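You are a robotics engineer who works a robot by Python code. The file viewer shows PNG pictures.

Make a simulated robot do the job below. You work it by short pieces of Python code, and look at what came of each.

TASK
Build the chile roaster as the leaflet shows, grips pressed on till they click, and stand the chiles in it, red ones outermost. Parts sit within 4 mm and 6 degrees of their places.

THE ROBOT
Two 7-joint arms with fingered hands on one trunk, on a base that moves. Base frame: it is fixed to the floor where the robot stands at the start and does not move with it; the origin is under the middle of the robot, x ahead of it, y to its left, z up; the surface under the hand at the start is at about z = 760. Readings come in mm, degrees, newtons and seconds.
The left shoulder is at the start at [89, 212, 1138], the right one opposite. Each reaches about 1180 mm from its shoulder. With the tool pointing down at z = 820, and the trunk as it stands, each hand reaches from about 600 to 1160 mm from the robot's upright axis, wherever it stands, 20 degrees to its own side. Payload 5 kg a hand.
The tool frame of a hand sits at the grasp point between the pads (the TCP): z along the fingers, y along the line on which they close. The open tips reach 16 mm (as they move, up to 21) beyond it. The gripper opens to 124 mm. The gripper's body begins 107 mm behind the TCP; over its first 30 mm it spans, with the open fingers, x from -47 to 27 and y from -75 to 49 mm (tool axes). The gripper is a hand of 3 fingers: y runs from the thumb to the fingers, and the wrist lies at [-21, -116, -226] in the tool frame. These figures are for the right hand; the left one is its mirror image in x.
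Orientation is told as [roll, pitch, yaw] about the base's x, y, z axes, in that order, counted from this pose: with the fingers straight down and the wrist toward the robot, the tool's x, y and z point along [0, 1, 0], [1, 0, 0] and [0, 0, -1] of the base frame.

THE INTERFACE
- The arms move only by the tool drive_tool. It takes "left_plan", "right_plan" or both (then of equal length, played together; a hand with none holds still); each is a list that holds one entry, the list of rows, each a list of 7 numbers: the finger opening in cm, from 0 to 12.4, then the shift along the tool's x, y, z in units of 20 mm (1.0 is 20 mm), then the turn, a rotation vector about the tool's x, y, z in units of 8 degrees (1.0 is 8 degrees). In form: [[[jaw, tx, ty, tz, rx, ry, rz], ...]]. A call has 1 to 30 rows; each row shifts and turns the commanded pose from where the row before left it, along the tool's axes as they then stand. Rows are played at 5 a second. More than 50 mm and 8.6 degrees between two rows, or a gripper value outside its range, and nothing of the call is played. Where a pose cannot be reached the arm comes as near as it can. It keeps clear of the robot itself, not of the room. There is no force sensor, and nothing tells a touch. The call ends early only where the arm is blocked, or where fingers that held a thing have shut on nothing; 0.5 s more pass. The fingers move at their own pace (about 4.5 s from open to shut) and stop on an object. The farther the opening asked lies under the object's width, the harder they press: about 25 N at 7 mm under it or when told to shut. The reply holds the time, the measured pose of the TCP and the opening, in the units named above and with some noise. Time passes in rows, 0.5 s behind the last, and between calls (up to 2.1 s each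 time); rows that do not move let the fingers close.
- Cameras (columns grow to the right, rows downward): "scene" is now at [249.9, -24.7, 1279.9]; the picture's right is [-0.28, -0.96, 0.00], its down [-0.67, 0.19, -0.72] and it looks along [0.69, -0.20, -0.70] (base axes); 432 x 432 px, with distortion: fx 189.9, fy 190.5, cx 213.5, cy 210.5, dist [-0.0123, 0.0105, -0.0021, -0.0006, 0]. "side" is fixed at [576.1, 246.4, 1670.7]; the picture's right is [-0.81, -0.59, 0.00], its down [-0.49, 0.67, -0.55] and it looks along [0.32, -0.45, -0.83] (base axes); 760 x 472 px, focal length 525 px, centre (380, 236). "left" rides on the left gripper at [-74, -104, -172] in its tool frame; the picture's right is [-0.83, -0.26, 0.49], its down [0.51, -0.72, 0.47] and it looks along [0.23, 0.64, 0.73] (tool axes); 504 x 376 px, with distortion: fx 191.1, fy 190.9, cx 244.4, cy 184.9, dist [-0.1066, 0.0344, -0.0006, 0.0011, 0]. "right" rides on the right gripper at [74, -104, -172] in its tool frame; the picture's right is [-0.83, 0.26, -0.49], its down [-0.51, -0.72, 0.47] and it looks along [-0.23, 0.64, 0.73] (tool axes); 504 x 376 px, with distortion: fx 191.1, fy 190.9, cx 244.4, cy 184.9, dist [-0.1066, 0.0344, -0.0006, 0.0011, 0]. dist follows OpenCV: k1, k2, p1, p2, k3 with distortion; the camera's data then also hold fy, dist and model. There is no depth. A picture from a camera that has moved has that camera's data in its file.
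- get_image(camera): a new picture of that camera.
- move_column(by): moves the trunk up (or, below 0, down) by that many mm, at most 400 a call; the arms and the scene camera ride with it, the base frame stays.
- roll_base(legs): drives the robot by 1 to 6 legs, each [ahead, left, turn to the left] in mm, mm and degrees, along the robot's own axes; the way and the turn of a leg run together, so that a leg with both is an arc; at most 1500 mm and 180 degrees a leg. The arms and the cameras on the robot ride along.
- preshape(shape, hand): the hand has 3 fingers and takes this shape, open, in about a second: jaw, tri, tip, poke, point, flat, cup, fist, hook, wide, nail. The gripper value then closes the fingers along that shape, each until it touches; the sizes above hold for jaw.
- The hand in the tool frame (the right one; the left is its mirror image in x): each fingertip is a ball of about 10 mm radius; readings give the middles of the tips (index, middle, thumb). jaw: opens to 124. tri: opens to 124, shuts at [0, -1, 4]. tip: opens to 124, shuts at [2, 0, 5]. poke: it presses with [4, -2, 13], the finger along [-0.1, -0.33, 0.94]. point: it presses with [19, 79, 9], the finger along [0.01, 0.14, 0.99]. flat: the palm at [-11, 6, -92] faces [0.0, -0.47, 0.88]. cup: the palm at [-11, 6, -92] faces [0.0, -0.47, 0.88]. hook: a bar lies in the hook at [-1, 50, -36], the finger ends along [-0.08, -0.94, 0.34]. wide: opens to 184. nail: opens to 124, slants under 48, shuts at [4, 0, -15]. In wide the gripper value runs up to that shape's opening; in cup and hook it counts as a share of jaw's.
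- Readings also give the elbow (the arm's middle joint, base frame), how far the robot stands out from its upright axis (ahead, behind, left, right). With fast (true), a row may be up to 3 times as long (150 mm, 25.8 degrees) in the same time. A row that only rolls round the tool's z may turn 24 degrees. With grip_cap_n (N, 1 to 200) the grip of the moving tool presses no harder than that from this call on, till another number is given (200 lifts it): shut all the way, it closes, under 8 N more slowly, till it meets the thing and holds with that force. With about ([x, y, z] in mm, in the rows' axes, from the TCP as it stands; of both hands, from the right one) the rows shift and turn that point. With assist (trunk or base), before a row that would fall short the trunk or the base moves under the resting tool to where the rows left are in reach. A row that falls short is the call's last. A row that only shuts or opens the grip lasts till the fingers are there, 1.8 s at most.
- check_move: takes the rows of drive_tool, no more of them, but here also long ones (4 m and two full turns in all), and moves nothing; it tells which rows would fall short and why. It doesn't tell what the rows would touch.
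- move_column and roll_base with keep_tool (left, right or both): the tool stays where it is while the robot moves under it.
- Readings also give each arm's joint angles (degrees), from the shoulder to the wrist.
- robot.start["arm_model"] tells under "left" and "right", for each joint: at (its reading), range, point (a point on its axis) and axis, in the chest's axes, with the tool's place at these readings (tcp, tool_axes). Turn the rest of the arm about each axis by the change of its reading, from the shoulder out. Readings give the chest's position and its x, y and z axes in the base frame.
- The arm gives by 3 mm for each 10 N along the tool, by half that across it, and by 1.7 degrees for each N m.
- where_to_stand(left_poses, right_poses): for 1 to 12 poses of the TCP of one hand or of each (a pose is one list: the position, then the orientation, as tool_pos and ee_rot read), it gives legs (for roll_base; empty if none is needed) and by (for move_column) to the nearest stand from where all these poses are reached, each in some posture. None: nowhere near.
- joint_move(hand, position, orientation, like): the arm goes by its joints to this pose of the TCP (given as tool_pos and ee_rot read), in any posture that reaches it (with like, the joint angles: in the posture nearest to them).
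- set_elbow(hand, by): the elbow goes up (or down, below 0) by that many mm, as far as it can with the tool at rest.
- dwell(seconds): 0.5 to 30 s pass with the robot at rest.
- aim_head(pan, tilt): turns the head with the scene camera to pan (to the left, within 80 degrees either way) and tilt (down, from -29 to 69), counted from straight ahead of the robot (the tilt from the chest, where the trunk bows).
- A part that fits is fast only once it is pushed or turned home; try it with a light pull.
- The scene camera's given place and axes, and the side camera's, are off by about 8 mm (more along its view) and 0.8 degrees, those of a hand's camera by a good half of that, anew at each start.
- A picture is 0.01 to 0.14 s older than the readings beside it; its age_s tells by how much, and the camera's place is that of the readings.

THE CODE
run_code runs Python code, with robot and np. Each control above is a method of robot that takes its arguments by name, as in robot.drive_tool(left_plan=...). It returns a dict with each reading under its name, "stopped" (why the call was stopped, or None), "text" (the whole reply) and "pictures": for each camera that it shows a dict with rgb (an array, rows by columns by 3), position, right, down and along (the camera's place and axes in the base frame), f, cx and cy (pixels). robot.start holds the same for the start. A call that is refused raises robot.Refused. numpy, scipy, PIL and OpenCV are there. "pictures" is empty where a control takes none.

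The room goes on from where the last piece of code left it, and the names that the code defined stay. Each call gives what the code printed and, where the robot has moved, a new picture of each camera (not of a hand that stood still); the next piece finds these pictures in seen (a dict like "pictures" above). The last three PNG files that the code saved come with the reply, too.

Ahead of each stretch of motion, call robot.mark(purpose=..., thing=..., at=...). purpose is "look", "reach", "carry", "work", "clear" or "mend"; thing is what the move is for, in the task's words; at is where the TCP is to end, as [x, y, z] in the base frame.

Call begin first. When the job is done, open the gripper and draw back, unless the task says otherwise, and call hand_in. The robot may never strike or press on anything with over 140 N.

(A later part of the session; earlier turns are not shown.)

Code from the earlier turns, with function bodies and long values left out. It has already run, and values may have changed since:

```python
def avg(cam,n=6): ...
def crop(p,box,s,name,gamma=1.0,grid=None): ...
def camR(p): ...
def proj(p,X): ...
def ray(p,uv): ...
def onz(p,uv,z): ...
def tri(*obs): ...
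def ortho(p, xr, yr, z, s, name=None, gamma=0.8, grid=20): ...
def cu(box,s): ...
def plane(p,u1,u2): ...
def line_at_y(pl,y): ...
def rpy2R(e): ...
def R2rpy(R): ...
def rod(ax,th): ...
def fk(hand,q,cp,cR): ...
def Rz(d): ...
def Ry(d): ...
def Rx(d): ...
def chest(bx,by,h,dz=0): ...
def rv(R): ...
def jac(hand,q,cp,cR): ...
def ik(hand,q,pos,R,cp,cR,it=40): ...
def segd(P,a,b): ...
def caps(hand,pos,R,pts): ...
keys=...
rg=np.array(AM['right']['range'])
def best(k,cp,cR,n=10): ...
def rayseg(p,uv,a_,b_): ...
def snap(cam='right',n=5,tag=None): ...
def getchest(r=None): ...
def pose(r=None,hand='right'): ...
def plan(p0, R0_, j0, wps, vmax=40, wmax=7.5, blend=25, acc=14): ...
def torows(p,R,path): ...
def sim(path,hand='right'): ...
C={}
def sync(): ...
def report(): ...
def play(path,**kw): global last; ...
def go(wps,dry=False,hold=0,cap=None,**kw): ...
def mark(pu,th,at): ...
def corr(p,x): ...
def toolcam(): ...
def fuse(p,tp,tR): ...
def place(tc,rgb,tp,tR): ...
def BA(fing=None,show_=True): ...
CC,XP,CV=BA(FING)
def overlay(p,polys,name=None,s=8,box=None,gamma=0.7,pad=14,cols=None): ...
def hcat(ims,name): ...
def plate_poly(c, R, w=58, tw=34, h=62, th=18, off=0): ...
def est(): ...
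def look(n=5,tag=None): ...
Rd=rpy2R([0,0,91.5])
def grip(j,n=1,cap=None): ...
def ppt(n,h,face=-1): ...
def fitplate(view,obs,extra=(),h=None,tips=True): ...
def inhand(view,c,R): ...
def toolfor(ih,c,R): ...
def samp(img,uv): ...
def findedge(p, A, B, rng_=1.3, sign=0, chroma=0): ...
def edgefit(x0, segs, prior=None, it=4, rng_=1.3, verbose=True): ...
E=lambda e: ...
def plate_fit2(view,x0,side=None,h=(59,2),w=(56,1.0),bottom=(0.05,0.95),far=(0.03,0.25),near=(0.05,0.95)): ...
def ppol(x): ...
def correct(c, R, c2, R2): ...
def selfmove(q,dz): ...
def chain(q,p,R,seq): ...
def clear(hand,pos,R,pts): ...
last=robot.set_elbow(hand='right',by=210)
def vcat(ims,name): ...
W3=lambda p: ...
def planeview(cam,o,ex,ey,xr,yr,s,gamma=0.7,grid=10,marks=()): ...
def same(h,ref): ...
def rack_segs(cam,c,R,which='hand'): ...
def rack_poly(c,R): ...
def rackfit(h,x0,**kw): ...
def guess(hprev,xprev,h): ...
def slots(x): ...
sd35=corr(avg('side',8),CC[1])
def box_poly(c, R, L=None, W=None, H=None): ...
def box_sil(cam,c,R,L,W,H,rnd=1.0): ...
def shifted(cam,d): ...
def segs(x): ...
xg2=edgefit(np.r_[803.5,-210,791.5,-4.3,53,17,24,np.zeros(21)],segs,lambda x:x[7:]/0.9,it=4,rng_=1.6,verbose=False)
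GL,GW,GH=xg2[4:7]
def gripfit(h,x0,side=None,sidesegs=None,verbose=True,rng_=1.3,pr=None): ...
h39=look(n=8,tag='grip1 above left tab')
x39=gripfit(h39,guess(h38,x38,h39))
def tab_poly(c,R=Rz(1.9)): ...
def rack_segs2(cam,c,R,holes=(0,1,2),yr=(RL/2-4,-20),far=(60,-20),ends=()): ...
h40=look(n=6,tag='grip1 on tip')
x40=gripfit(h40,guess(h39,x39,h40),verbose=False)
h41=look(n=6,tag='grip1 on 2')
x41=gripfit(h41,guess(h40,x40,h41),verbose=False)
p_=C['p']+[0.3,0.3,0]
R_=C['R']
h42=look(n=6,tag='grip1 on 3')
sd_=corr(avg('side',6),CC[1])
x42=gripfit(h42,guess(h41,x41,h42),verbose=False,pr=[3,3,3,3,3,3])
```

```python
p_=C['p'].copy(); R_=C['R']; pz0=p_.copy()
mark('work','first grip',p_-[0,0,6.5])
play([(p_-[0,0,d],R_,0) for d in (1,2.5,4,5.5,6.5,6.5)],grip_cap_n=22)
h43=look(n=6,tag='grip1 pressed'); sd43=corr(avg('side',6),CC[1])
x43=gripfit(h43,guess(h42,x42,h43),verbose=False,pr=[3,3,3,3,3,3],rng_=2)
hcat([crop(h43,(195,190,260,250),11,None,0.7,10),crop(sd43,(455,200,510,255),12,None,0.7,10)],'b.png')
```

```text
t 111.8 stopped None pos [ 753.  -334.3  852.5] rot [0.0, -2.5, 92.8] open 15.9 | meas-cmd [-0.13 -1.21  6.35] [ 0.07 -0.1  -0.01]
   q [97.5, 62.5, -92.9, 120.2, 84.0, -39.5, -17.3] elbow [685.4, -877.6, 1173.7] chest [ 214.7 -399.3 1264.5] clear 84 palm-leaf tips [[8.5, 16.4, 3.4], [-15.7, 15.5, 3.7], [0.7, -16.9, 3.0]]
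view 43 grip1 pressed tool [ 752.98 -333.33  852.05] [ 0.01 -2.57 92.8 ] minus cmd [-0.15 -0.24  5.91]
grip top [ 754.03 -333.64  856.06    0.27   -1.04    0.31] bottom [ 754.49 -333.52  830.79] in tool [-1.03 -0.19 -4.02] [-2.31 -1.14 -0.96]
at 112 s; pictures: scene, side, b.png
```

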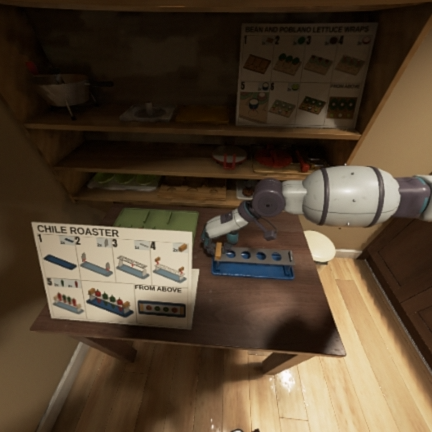

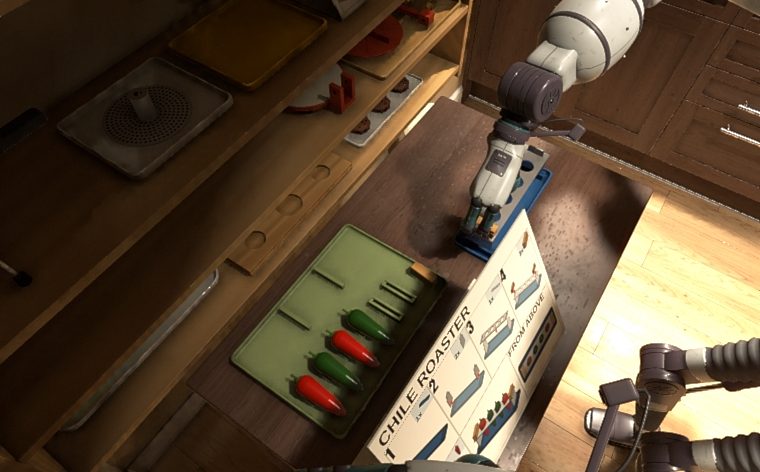

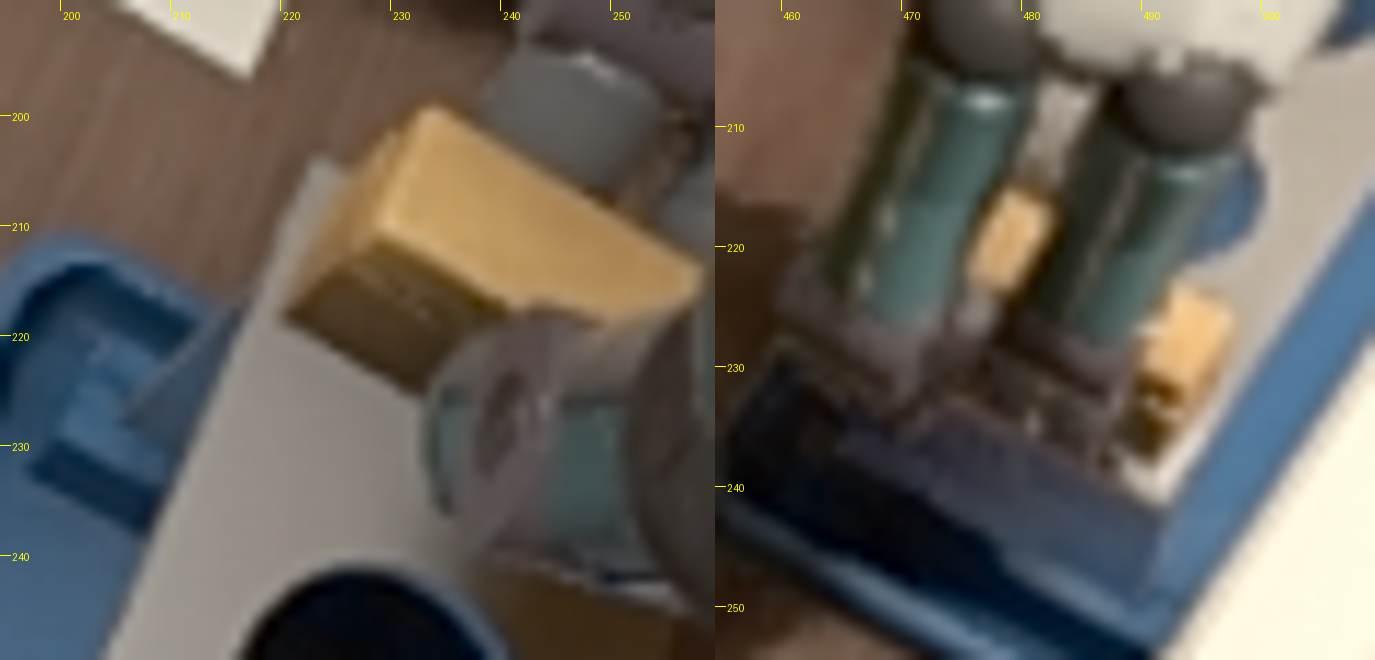

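```python
mark('work','first grip',pz0+[0,0,4])
play([(pz0+[0,0,d],R_,0) for d in (-4,-1.5,0.5,2,3.2,4)])
h44=look(n=6,tag='grip1 pulled'); sd44=corr(avg('side',6),CC[1])
hcat([crop(h43,(195,190,260,260),10,None,0.7,10),crop(h44,(195,190,260,260),10,None,0.7,10)],'a.png')
hcat([crop(sd43,(455,200,510,255),12,None,0.7,10),crop(sd44,(455,200,510,255),12,None,0.7,10)],'b.png')
```

```text
t 113.4 stopped None pos [ 754.8 -333.7  856.4] rot [0.1, -2.3, 92.7] open 15.2 | meas-cmd [ 1.67 -0.61 -0.25] [-0.13 -0.01 -0.1 ]
   q [97.7, 62.6, -92.5, 120.5, 84.3, -40.1, -17.1] elbow [686.5, -881.7, 1173.9] chest [ 216.3 -398.1 1264.2] clear 84 palm-leaf tips [[8.5, 16.4, 3.4], [-16.1, 15.9, 3.5], [0.0, -16.9, 2.5]]
view 44 grip1 pulled tool [ 754.71 -333.61  856.33] [ 0.12 -2.31 92.71] minus cmd [ 1.59 -0.53 -0.32]
at 113 s; pictures: scene, right, side, a.png, b.png
```

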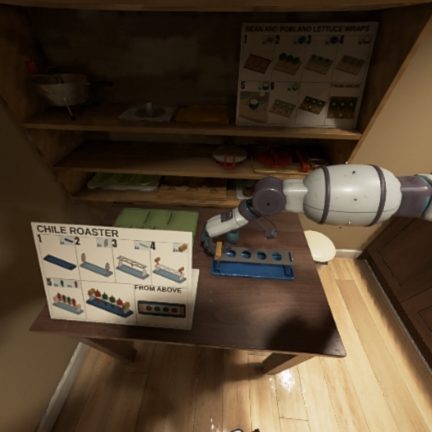

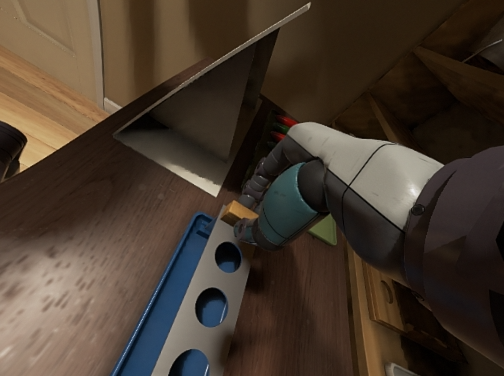

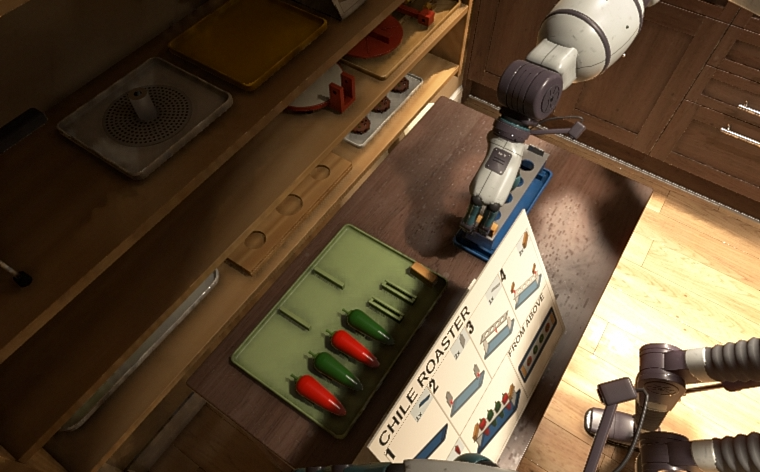

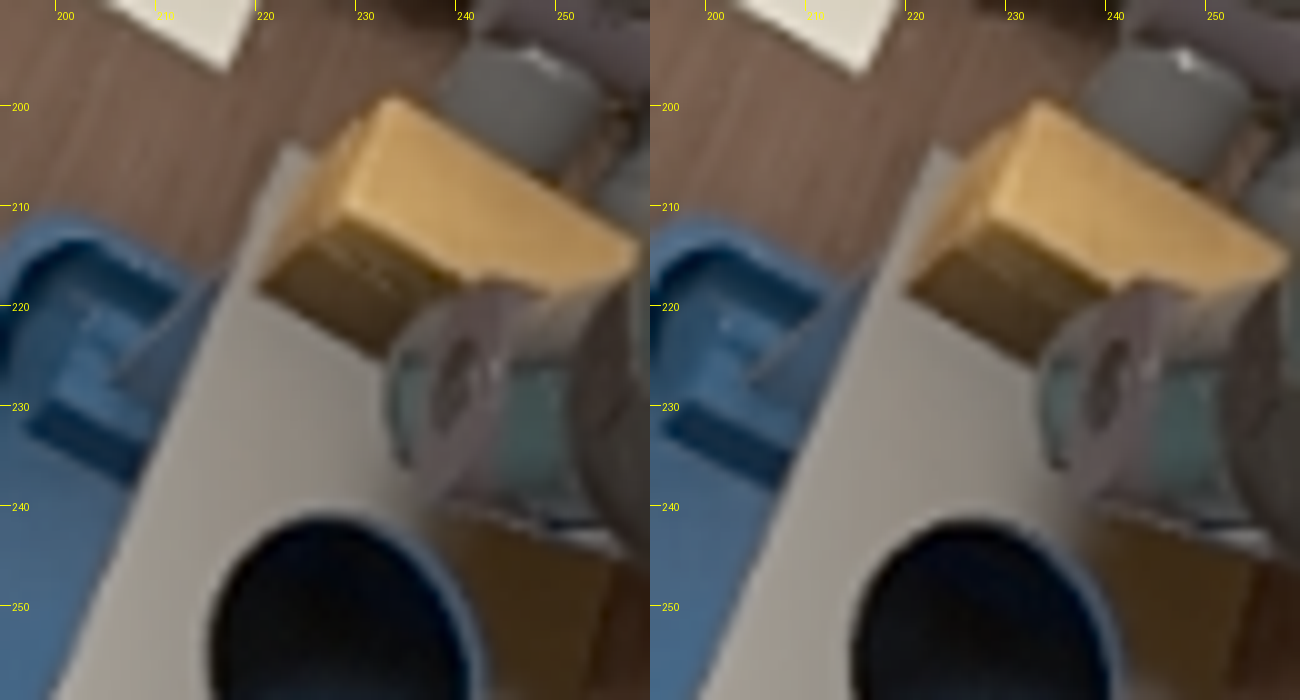

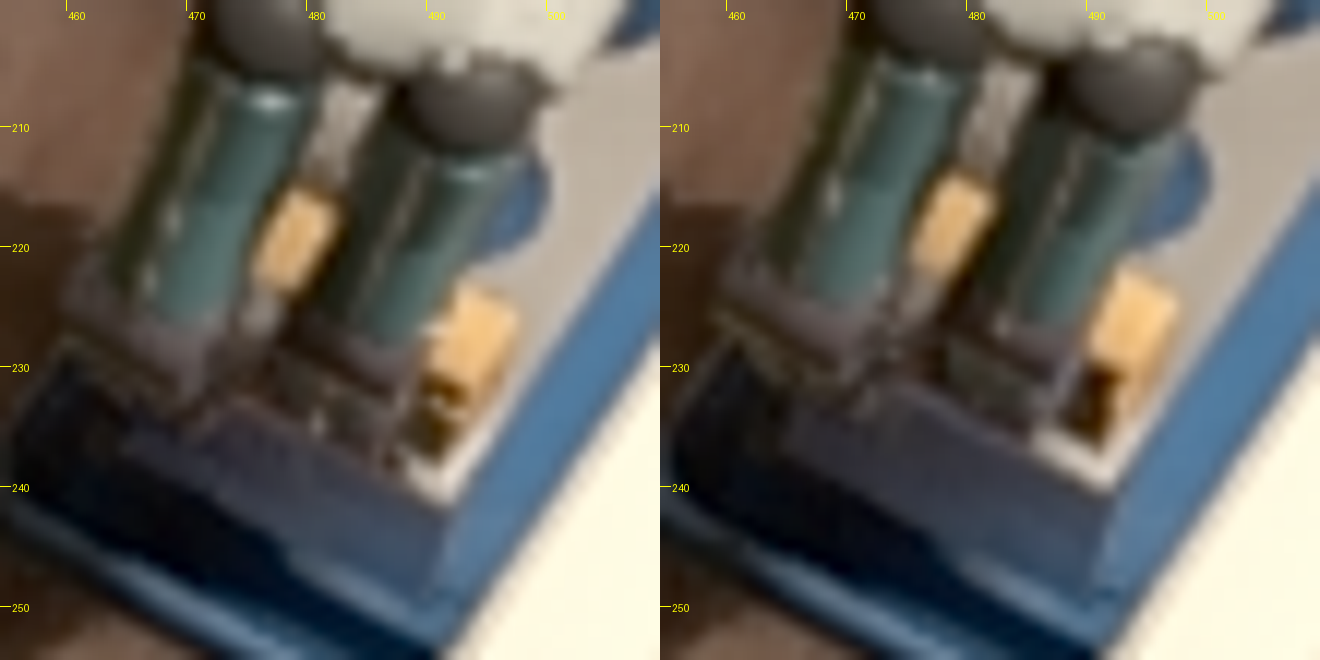

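```python
mark('work','first grip',pz0+[0,0,-1])
play([(pz0+[0,-0.3,d],R_,0) for d in (2.5,1,-0.5,-1)])
mark('clear','first grip',pz0+[0,0,35])
grip(32,1,cap=12)
Rg2=rpy2R([0,2,85]); g2=np.array([802.5,-210.4,787.5])-Rg2@[-1.0,-0.7,3.4]; print(g2)
w=[(pz0+[0,0,35],R_,32),([815,-290,885],rpy2R([0,0,88]),30),(g2+[6,-8,62],Rg2,28),(g2+[0,0,28],Rg2,27)]
path=plan(C['p'],C['R'],32,w,vmax=28,acc=9,blend=20); cl=sim(path); assert cl>12
mark('reach','second grip',w[-1][0])
play(path)
h45=look(n=6,tag='above grip2'); sd45=corr(avg('side',8),CC[1])
pol=box_poly(xg2[:3],Rz(xg2[3]))
hcat([overlay(h45,pol,s=11,pad=10,gamma=0.6),overlay(sd45,pol,s=11,pad=8,gamma=0.6)],'a.png')
overlay(sd45,box_poly(np.array([754.9,-335.5,831.3+GH]),Rz(2)),'b.png',s=16,pad=12)
```

```text
t 114.3 stopped None pos [ 754.  -334.5  854.6] rot [0.1, -2.3, 92.7] open 15.2 | meas-cmd [ 0.87 -1.11  2.95] [-0.13 -0.01 -0.1 ]
   q [97.4, 62.5, -92.5, 120.3, 84.0, -39.9, -17.1] elbow [685.5, -877.5, 1173.7] chest [ 215.3 -398.8 1264. ] clear 84 palm-leaf tips [[8.5, 16.4, 3.4], [-16.1, 15.9, 3.5], [0.0, -16.9, 2.5]]
t 115.7 stopped None pos [ 753.  -334.5  852.5] rot [0.1, -2.3, 92.7] open 32.5 | meas-cmd [-0.13 -1.11  0.85] [-0.13 -0.01 -0.1 ]
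   q [97.3, 62.5, -92.6, 120.3, 83.9, -39.8, -17.1] elbow [684.3, -876.6, 1174.0] chest [ 216.1 -398.7 1263.9] clear 84 palm-leaf tips [[8.9, 25.1, 5.3], [-16.1, 25.7, 4.7], [0.4, -27.6, 3.7]]
[ 801.58 -209.5   790.87]
sim rows 12 clear 20 cam-leaf margin 23 err 0.3 q [ 99.  45. -94. 107.  72. -44.   2.] elbow [ 751. -747. 1144.]
t 118.6 stopped None pos [ 802.8 -209.9  818.6] rot [0.0, 2.1, 85.0] open 26.9 | meas-cmd [ 1.22 -0.4  -0.27] [-0.1   0.01 -0.  ]
   q [98.4, 44.6, -93.6, 106.7, 72.5, -43.7, 1.4] elbow [751.9, -745.9, 1145.5] chest [ 215.5 -399.5 1264.9] clear 25 cam-leaf tips [[8.1, 22.9, 5.6], [-17.0, 22.5, 4.5], [-0.6, -25.1, 2.8]]
view 45 above grip2 tool [ 801.96 -210.51  817.35] [ 0.01  2.1  85.03] minus cmd [ 0.38 -1.01 -1.53]
at 119 s; pictures: scene, right, side, a.png, b.png
```

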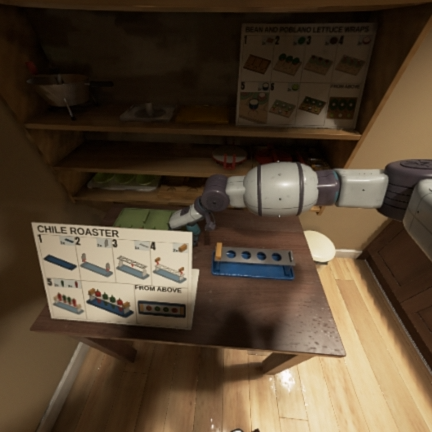

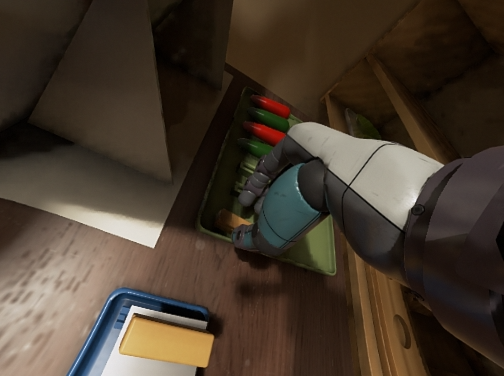

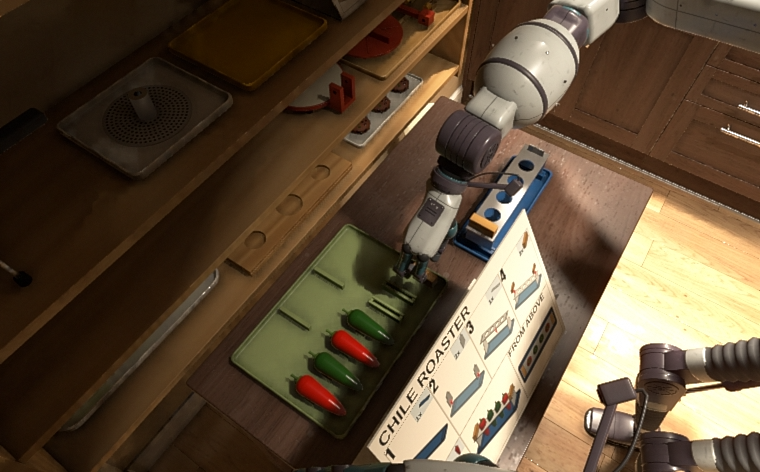

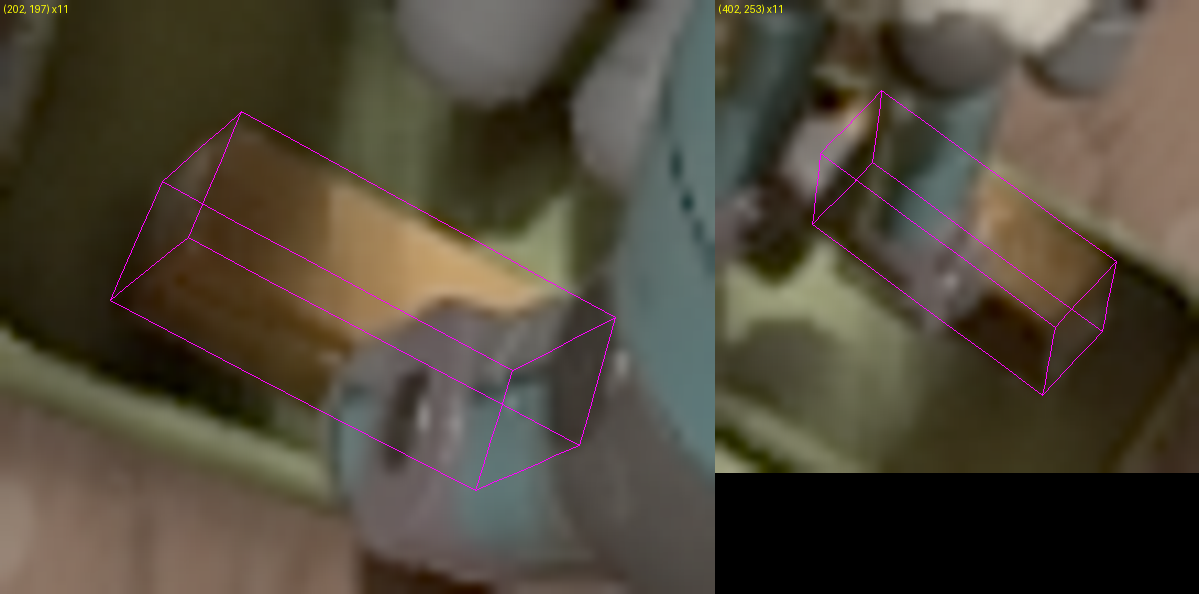

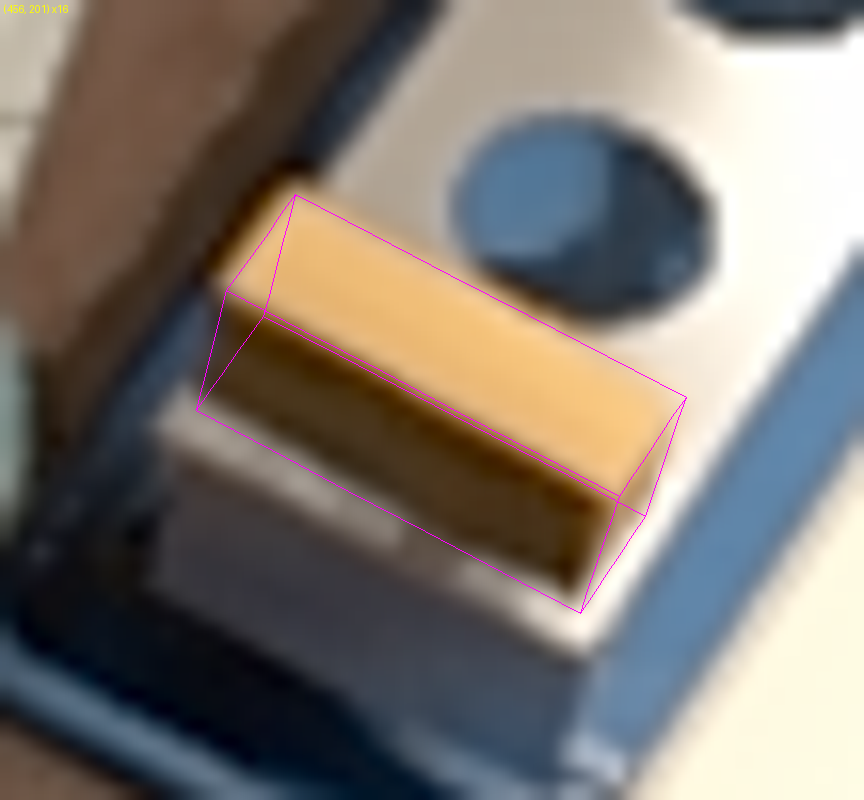

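```python
print(h45['position'])
hcat([ortho(p,(715,795),(-355,-315),z,8.5,gamma=0.8,grid=5) for p,z in ((h45,831.3),(h45,856.6),(sd45,831.3),(sd45,856.6))],'a.png')
hcat([crop(p,(455,200,510,260),8,None,0.7,10) for p in (sd35,sd43,sd45)],'b.png')
```

```text
[ 719.   -312.58 1001.88]
at 119 s; pictures: a.png, b.png
```

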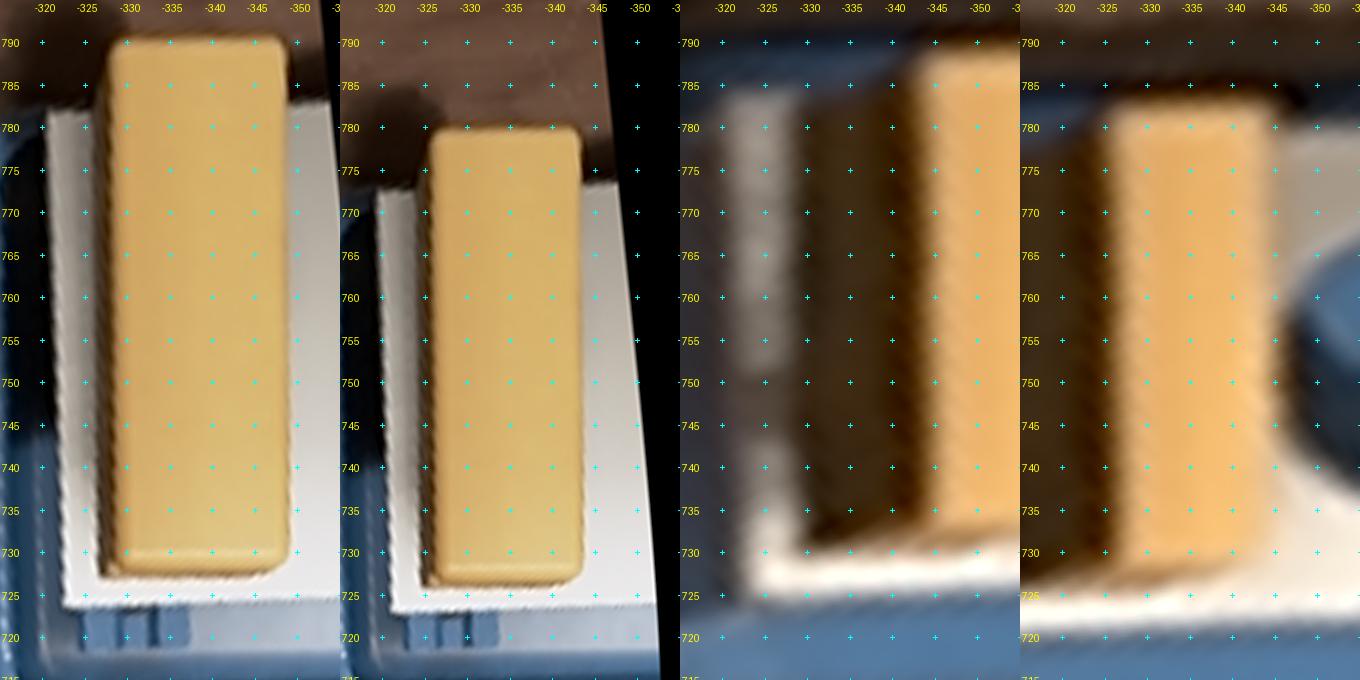

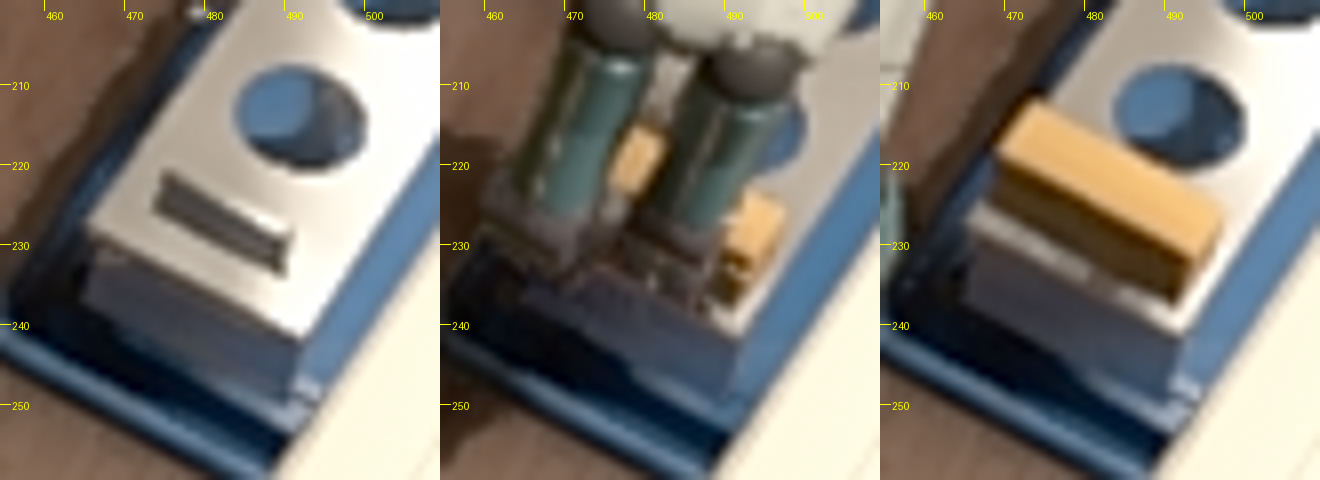

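```python
import inspect
print(C['p'], R2rpy(C['R']), C['j'])
report()
h46=look(6,'h46')
```

```text
[ 801.58 -209.5   818.87] [ 0.  2. 85.] 27.0
t 118.6 stopped None pos [ 802.8 -209.9  818.6] rot [0.0, 2.1, 85.0] open 26.9 | meas-cmd [ 1.22 -0.4  -0.27] [-0.1   0.01 -0.  ]
   q [98.4, 44.6, -93.6, 106.7, 72.5, -43.7, 1.4] elbow [751.9, -745.9, 1145.5] chest [ 215.5 -399.5 1264.9] clear 25 cam-leaf tips [[8.1, 22.9, 5.6], [-17.0, 22.5, 4.5], [-0.6, -25.1, 2.8]]
view 46 h46 tool [ 801.96 -210.51  817.35] [ 0.01  2.1  85.03] minus cmd [ 0.38 -1.01 -1.53]
at 119 s; pictures: none, as the robot has not moved
```

```python
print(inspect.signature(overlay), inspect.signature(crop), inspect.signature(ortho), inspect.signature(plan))
print(xg2)
overlay(h46,[box_poly(xg2[:3],E(xg2[3:6]))] if not isinstance(box_poly(xg2[:3],E(xg2[3:6])),list) else box_poly(xg2[:3],E(xg2[3:6])),'a.png',8,30)
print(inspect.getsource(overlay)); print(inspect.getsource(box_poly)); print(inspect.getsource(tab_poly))
T=np.array(h46['tips'])@h46['tR'].T+h46['tp']; print(T, (T-xg2[:3])@E(xg2[3:6]))
```

```text
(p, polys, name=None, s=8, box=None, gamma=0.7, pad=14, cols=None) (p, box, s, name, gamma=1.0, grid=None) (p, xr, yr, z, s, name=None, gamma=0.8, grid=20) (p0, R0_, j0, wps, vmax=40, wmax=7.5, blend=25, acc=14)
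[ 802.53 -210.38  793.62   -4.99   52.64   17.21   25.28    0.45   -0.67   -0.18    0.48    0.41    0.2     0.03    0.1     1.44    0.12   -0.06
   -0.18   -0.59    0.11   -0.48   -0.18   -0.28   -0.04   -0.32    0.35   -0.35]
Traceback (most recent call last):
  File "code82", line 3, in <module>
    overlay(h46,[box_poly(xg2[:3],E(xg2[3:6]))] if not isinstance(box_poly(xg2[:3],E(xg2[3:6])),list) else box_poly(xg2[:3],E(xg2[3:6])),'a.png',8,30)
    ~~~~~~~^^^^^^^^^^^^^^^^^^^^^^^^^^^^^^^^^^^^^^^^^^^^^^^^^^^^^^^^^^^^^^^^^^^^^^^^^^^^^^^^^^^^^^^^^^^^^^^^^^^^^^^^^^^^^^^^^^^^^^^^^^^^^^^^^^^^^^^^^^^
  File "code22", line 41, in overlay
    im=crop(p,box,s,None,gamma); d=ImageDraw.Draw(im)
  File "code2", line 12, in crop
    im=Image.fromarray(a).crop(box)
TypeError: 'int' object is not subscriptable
at 119 s; pictures: none, as the robot has not moved
```

```python
Rg=Rz(xg2[3])
overlay(h46,box_poly(xg2[:3],Rg),'a.png',s=8,pad=30)
T=np.array(h46['tips'])@h46['tR'].T+h46['tp']; print(T, (T-xg2[:3])@Rg)
```

```text
[[ 795.85 -187.21  810.91]
 [ 820.82 -189.75  812.02]
 [ 800.37 -235.65  815.47]] [[ -8.67  22.5   17.3 ]
 [ 16.43  22.15  18.4 ]
 [  0.04 -25.36  21.85]]
at 119 s; pictures: a.png
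```

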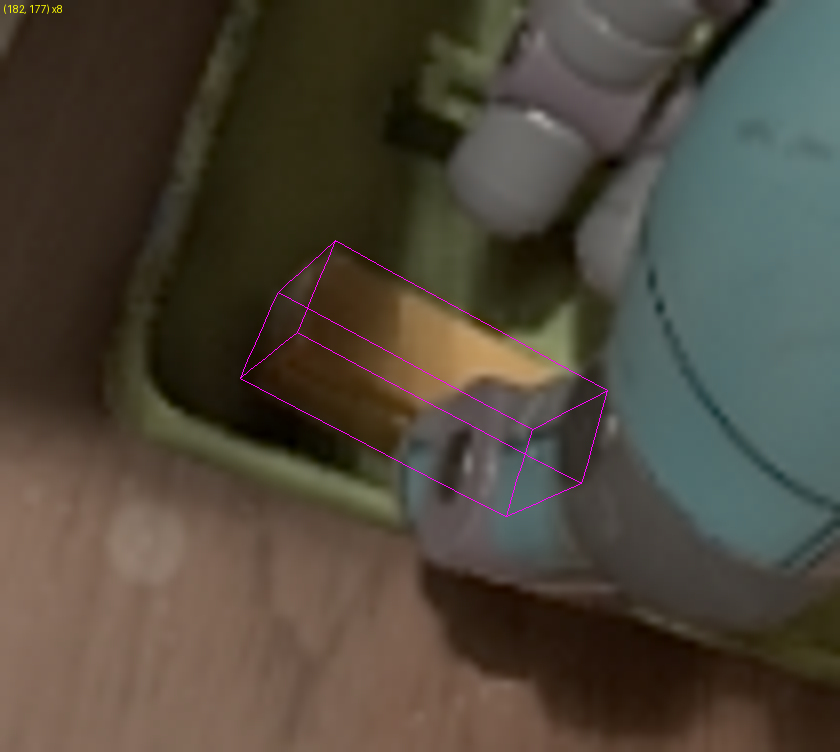

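```python
g2b=np.array(g2)+[0.3,-0.3,0.7]
mark('reach','second grip',g2b)
go([(g2b,Rg2,27)],vmax=14)
grip(0,2,cap=12)
h47=look(6,'h47')
T=np.array(h47['tips'])@h47['tR'].T+h47['tp']; print(T, (T-xg2[:3])@Rg)
overlay(h47,box_poly(xg2[:3],Rg),'a.png',s=8,pad=30)
```

```text
t 119.7 stopped None pos [ 802.  -211.7  791.3] rot [-0.1, 2.0, 85.0] open 29.1 | meas-cmd [ 0.12 -1.9  -0.27] [-0.01 -0.1   0.  ]
   q [96.2, 44.0, -94.0, 105.1, 71.0, -42.1, 0.8] elbow [747.1, -746.2, 1128.8] chest [ 215.5 -399.6 1264.9] clear 36 cam-leaf tips [[8.1, 23.3, 4.7], [-17.0, 22.5, 4.5], [-0.6, -25.1, 2.8]]
t 121.1 stopped None pos [ 802.4 -212.9  791.5] rot [-0.1, 2.0, 85.0] open 14.1 | meas-cmd [ 0.52 -3.1  -0.07] [-0.01 -0.1   0.  ]
   q [96.2, 44.1, -93.9, 105.1, 71.0, -42.1, 0.8] elbow [747.1, -746.2, 1128.8] chest [ 215.5 -399.6 1264.9] clear 37 cam-leaf tips [[7.9, 17.3, 4.6], [-16.0, 15.9, 4.6], [-0.6, -17.1, 2.5]]
view 47 h47 tool [ 802.42 -211.65  791.53] [-0.07  2.01 84.99] minus cmd [ 0.55 -1.86 -0.04]
[[ 796.05 -193.9   786.32]
 [ 819.74 -197.38  786.39]
 [ 801.52 -228.82  789.63]] [[ -7.88  15.85  -7.3 ]
 [ 16.02  14.44  -7.22]
 [  0.6  -18.46  -3.99]]
at 121 s; pictures: scene, right, side, a.png
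```

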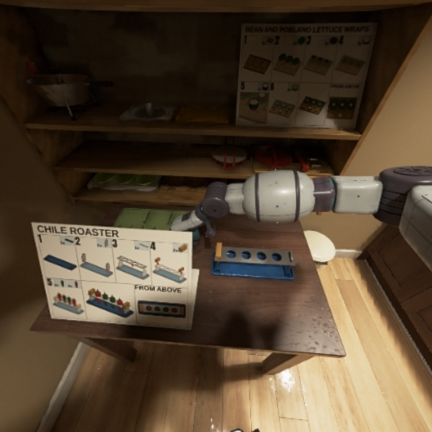

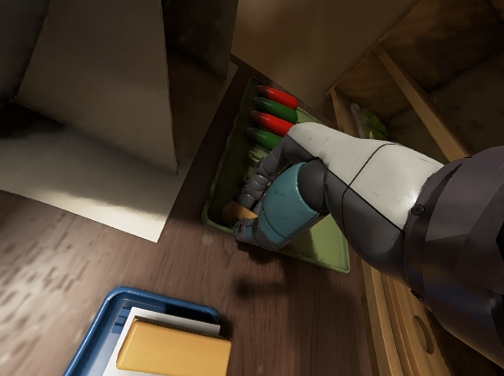

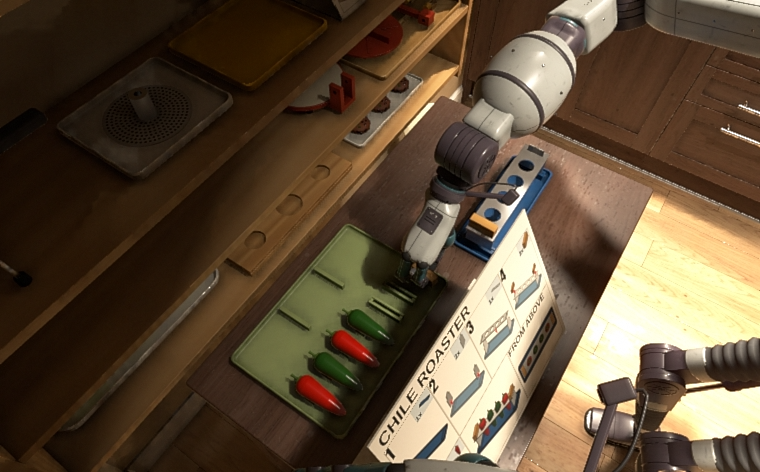

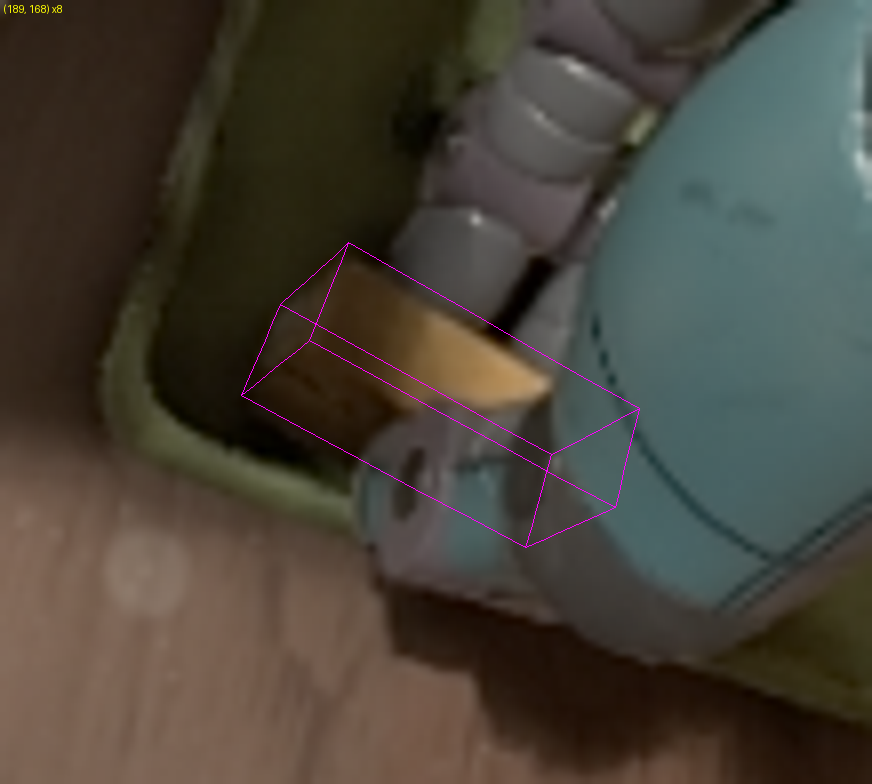

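```python
cp,cR=getchest()
q=np.array(last['right_joints']) if 'right_joints' in last else None
print([k for k in last.keys()])
x47=gripfit(h47,np.r_[xg2[:3]+[0.3,-1.2,0],0,0,-5],pr=[3,3,0.5,1.5,1,3])
IH=inhand(h47,x47[:3],E(x47[3:6]))
pT,RT=toolfor(IH,[763,-579.8+1,856+GH+6],Rz(2.0))
print(pT,R2rpy(RT))
overlay(h47,box_poly(x47[:3],E(x47[3:6])),'a.png',s=8,pad=30)
```

```text
['stopped', 'text', 'time_s', 'left_tool_pos', 'left_ee_rot', 'left_opening', 'left_shape', 'left_fingertips', 'left_joint angles', 'left_elbow', 'right_tool_pos', 'right_ee_rot', 'right_opening', 'right_shape', 'right_fingertips', 'right_joint angles', 'right_elbow', "right joints allow a turn about the tool's z of", 'trunk travel left (down, up)', 'robot x, y, heading', 'stands out', 'chest position', 'chest axes', 'head pan, tilt', 'pictures']
fit [ 802.37 -212.76  793.33   -0.73   -0.14   -7.83] 
 sd [0.36 0.39 0.51 0.93 0.88 1.03]
 res {0: [0.4, -0.6], 1: [0.0, -0.6, -0.6, 0.0, 0.0], 2: [-0.3], 3: [0.3, -0.7], 4: [0.5, 0.3], 5: [-1.4]} [ 0.2  1.2 -0.2 -0.4 -0.6 -0.5 -0.1 -0.9]
grip top [ 802.37 -212.76  793.33   -0.73   -0.14   -7.83] bottom [ 802.39 -213.08  768.06] in tool [-0.05 -1.16 -1.76] [ 1.28  0.02 -1.32]
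[ 762.86 -577.68  885.49] [ 0.03  1.28 94.82]
at 121 s; pictures: a.png
```

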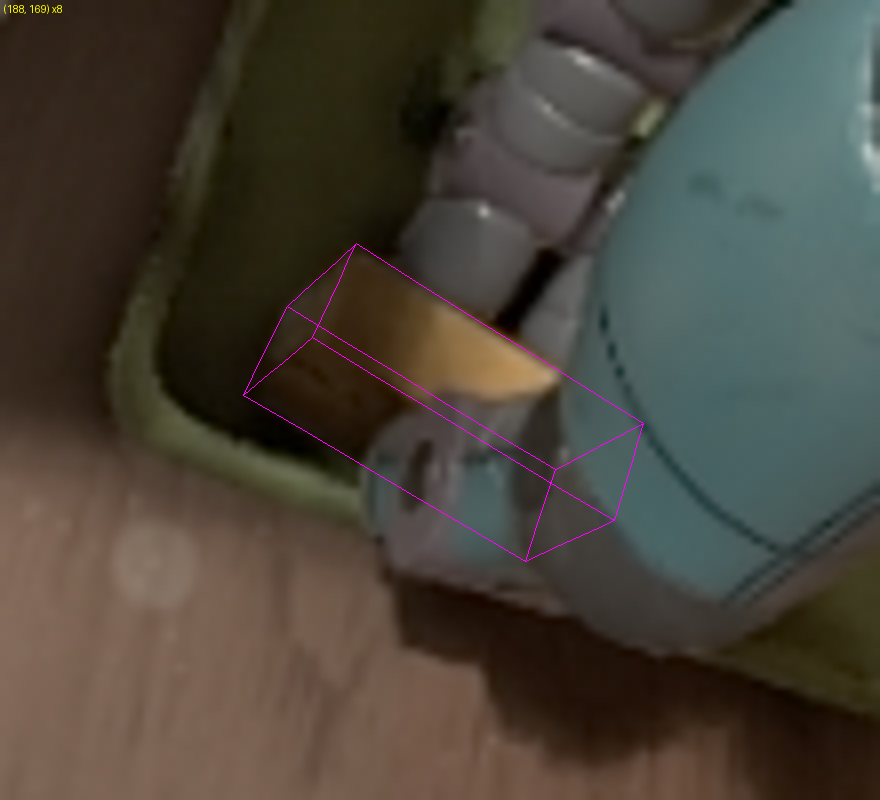

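```python
q=np.array(last['right_joint angles'])
print(keys.keys())
for k,v in keys.items(): 
    try: print(k,np.round(v[0],1),R2rpy(v[1]))
    except Exception as e: print(k,v)
wp=[(C['p']+[0,-2,35],Rg2),([812,-280,902],rpy2R([0,2,88])),([775,-520,905],RT),(pT,RT)]
q1=chain(q,C['p'],C['R'],[('lift',wp[:1]),('a',wp[1:2]),('b',wp[2:3]),('c',wp[3:]),('press',[(pT+[0,0,-37],RT)])])
```

```text
dict_keys(['plate', 'slotL', 'slotR', 'rack', 'rackP', 'grip', 'chile', 'ch1', 'ch4'])
plate [ 820 -103  820] [ 0.   0.  91.5]
slotL [ 760 -335  825] [ 0.   0.  91.5]
slotR [ 765 -580  825] [ 0.   0.  91.5]
rack [940 -36 780] [0. 0. 1.]
rackP [ 762 -457  820] [0.  0.  1.5]
grip [ 868 -192  782] [ 0.  0. 65.]
chile [838  88 780] [21.99 -0.56 91.39]
ch1 [ 760 -380  850] [-61.99   1.32 170.7 ]
ch4 [ 764 -536  850] [ -61.99    1.32 -179.3 ]
   lift 22 cam-leaf mg 37 err 0.1 [ 99.  45. -93. 107.  73. -44.   2.] [ 750. -750. 1147.]
   a 22 cam-leaf mg 31 err 0.1 [103.  54. -90. 113.  84. -49.  -9.] [ 729. -816. 1190.]
   b 92 cam-leaf mg 22 err 0.1 [100.  83. -90. 122. 105. -50. -44.] [ 571. -992. 1230.]
   c 164 wrist-roaster mg 22 err 0.2 [ 98.  89. -91. 122. 109. -49. -53.] [  528. -1017.  1242.]
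   press 128 wrist-roaster mg 23 err 0.1 [ 95.  87. -93. 120. 108. -45. -55.] [  538. -1012.  1234.]
at 121 s; pictures: none, as the robot has not moved
```

```python
print(rg)
for dz in (-40,-80,-120):
    qq=selfmove(q,dz); print(dz,qq.round(),clear('right',C['p'],C['R'],fk('right',qq,cp,cR)[2]))
    q1=chain(qq,C['p'],C['R'],[('lift',wp[:1]),('a',wp[1:2]),('b',wp[2:3]),('c',wp[3:]),('press',[(pT+[0,0,-37],RT)]),('up',[(pT+[0,0,30],RT)]),('tray',[([850,-280,920],Ry(10)@Rd),([850,88,860],Ry(20)@Rd),([835,92,788],Ry(22)@Rd)])])
```

```text
[[ -66.  170.]
 [ -23.  147.]
 [-147.  147.]
 [   2.  144.]
 [-164.  164.]
 [-115.  115.]
 [-172.  172.]]
-40 [ 88.  44. -83. 105.  69. -48.  -2.] (np.float64(35.812760476858074), 'cam-leaf')
   lift 22 cam-leaf mg 37 err 0.1 [ 90.  45. -82. 107.  70. -50.  -1.] [ 735. -755. 1104.]
   a 22 cam-leaf mg 31 err 0.1 [ 95.  54. -79. 113.  82. -54. -10.] [ 720. -817. 1149.]
   b 92 cam-leaf mg 22 err 0.1 [ 89.  83. -77. 122. 104. -51. -44.] [ 568. -993. 1219.]
   c 164 wrist-roaster mg 22 err 0.2 [ 86.  89. -79. 122. 108. -49. -53.] [  528. -1017.  1240.]
   press 128 wrist-roaster mg 23 err 0.1 [ 84.  87. -81. 120. 107. -46. -55.] [  536. -1012.  1230.]
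   up 133 wrist-roaster mg 21 err 0.3 [ 88.  90. -77. 123. 110. -52. -52.] [  522. -1020.  1247.]
   tray 23 fore-shelf mg 21 err 0.1 [ 93.  -0. -77.  40. 106. -60. -37.] [ 709. -389. 1077.]
-80 [ 81.  43. -74. 105.  67. -53.  -5.] (np.float64(35.812760476858074), 'cam-leaf')
   lift 22 cam-leaf mg 37 err 0.1 [ 83.  44. -73. 107.  68. -56.  -4.] [ 719. -754. 1063.]
   a 22 cam-leaf mg 31 err 0.3 [ 86.  52. -69. 113.  79. -60. -11.] [ 709. -814. 1110.]
   b 92 cam-leaf mg 22 err 0.1 [ 78.  82. -66. 122. 103. -53. -43.] [ 566. -993. 1208.]
   c 164 wrist-roaster mg 22 err 0.3 [ 74.  89. -67. 122. 108. -49. -53.] [  527. -1017.  1238.]
   press 128 wrist-roaster mg 23 err 0.1 [ 72.  87. -69. 120. 107. -46. -55.] [  535. -1013.  1227.]
   up 133 wrist-roaster mg 21 err 0.3 [ 76.  90. -66. 123. 110. -52. -52.] [  522. -1020.  1247.]
   tray 17 fore-leaf mg 21 err 0.1 [ 90.  -1. -70.  40.  98. -63. -36.] [ 700. -387. 1061.]
-120 [ 74.  41. -64. 105.  64. -59.  -8.] (np.float64(35.812760476858074), 'cam-leaf')
   lift 22 cam-leaf mg 37 err 0.1 [ 76.  41. -63. 107.  65. -62.  -7.] [ 699. -748. 1023.]
   a 22 cam-leaf mg 31 err 0.3 [ 79.  50. -59. 113.  76. -65. -12.] [ 696. -807. 1070.]
   b 92 cam-leaf mg 22 err 0.1 [ 66.  81. -53. 122. 101. -55. -43.] [ 562. -994. 1193.]
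   c 164 wrist-roaster mg 22 err 0.1 [ 62.  89. -55. 122. 108. -49. -53.] [  526. -1018.  1236.]
   press 128 wrist-roaster mg 23 err 0.1 [ 60.  87. -57. 120. 106. -47. -55.] [  532. -1014.  1221.]
   up 133 wrist-roaster mg 21 err 0.3 [ 63.  90. -53. 123. 110. -52. -52.] [  522. -1020.  1247.]
   tray 8 fore-leaf mg 21 err 0.1 [ 88.  -2. -62.  40.  90. -66. -36.] [ 691. -384. 1047.]
at 121 s; pictures: none, as the robot has not moved
```

```python
mark('carry','second grip',pT)
go([(C['p']+[1,-3,30],Rg2,0)],vmax=14)
h48=look(6,'h48')
x48=gripfit(h48,guess(h47,x47,h48),pr=[3,3,1,3,3,3])
overlay(h48,box_poly(x48[:3],E(x48[3:6])),'a.png',s=8,pad=30)
```

```text
t 122.1 stopped None pos [ 804.  -213.8  821.2] rot [-0.2, 2.0, 85.0] open 14.0 | meas-cmd [ 1.12 -1.   -0.37] [-0.02 -0.2   0.01]
   q [98.8, 45.1, -93.8, 107.0, 72.9, -43.6, 1.2] elbow [747.3, -750.9, 1152.4] chest [ 215.8 -399.4 1264.9] clear 26 cam-leaf tips [[8.3, 16.5, 5.4], [-16.0, 15.9, 4.6], [-0.6, -17.1, 2.5]]
view 48 h48 tool [ 803.79 -214.38  819.92] [-0.18  1.93 85.01] minus cmd [ 0.91 -1.58 -1.65]
fit [ 803.57 -215.15  821.44   -1.61   -0.12   -7.41] 
 sd [0.54 0.51 0.76 0.84 1.66 0.98]
 res {0: [-0.0, -0.1, -0.4], 1: [0.7, 0.0, -0.3, -0.0, -0.0], 2: [-0.8], 3: [0.9], 4: [0.1, -0.2, -0.2], 5: [-0.1, 0.2]} [-0.4  0.6 -0.1  0.1 -0.3 -0.3  0.   0.1]
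grip top [ 803.57 -215.15  821.44   -1.61   -0.12   -7.41] bottom [ 803.53 -215.86  796.17] in tool [ 0.14 -0.84 -1.49] [ 0.31  0.15 -0.92]
at 122 s; pictures: scene, right, side, a.png
```

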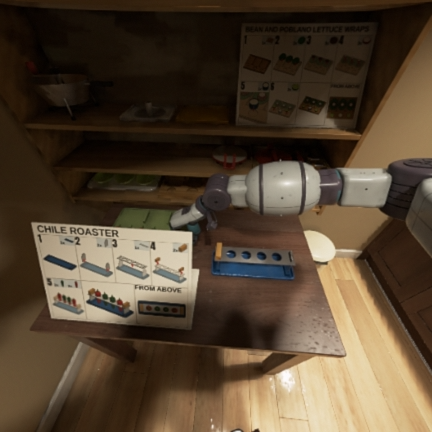

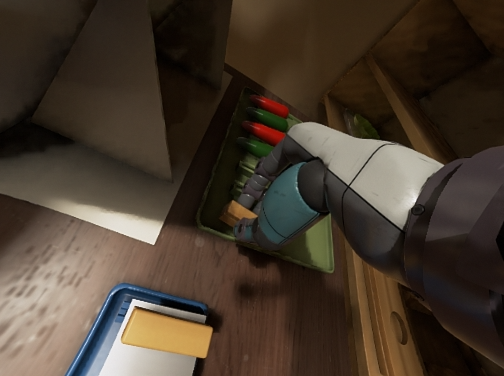

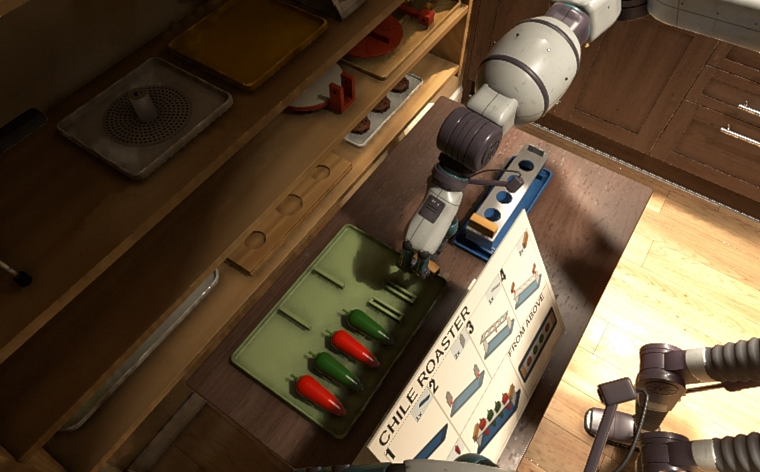

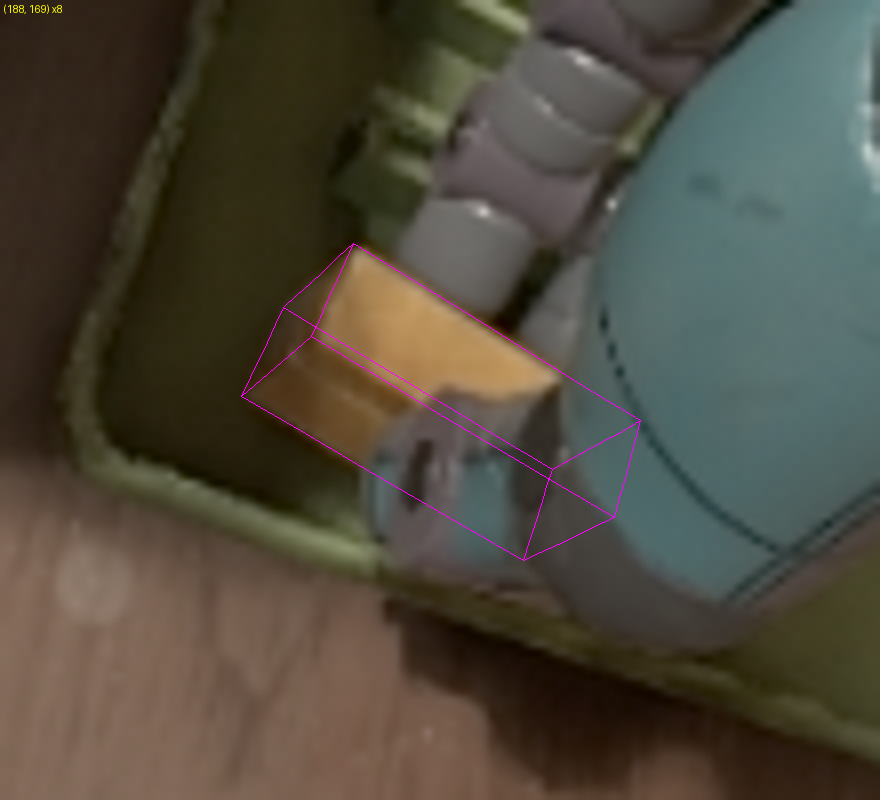

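```python
IH=inhand(h48,x48[:3],E(x48[3:6]))
pT,RT=toolfor(IH,[763,-579.8+0.8,858+GH],Rz(2.0))
print(pT,R2rpy(RT))
wps=[(np.array([815,-275,900.]),rpy2R([0,1.5,88]),0),(np.array([772,-530,903.]),RT,0),(pT,RT,0)]
path=go(wps,dry=True)
```

```text
[ 763.08 -578.16  881.79] [-0.14  0.32 94.42]
sim rows 13 clear 26 cam-leaf margin 22 err 0.1 q [ 98.  89. -92. 121. 110. -47. -55.] elbow [  526. -1018.  1242.]
every row is in reach
right fingertips at the last pose, as now bent (base frame): [[754.0, -563.0, 877.0], [779.0, -562.0, 877.0], [765.0, -596.0, 879.0]]
at 122 s; pictures: scene, side
```

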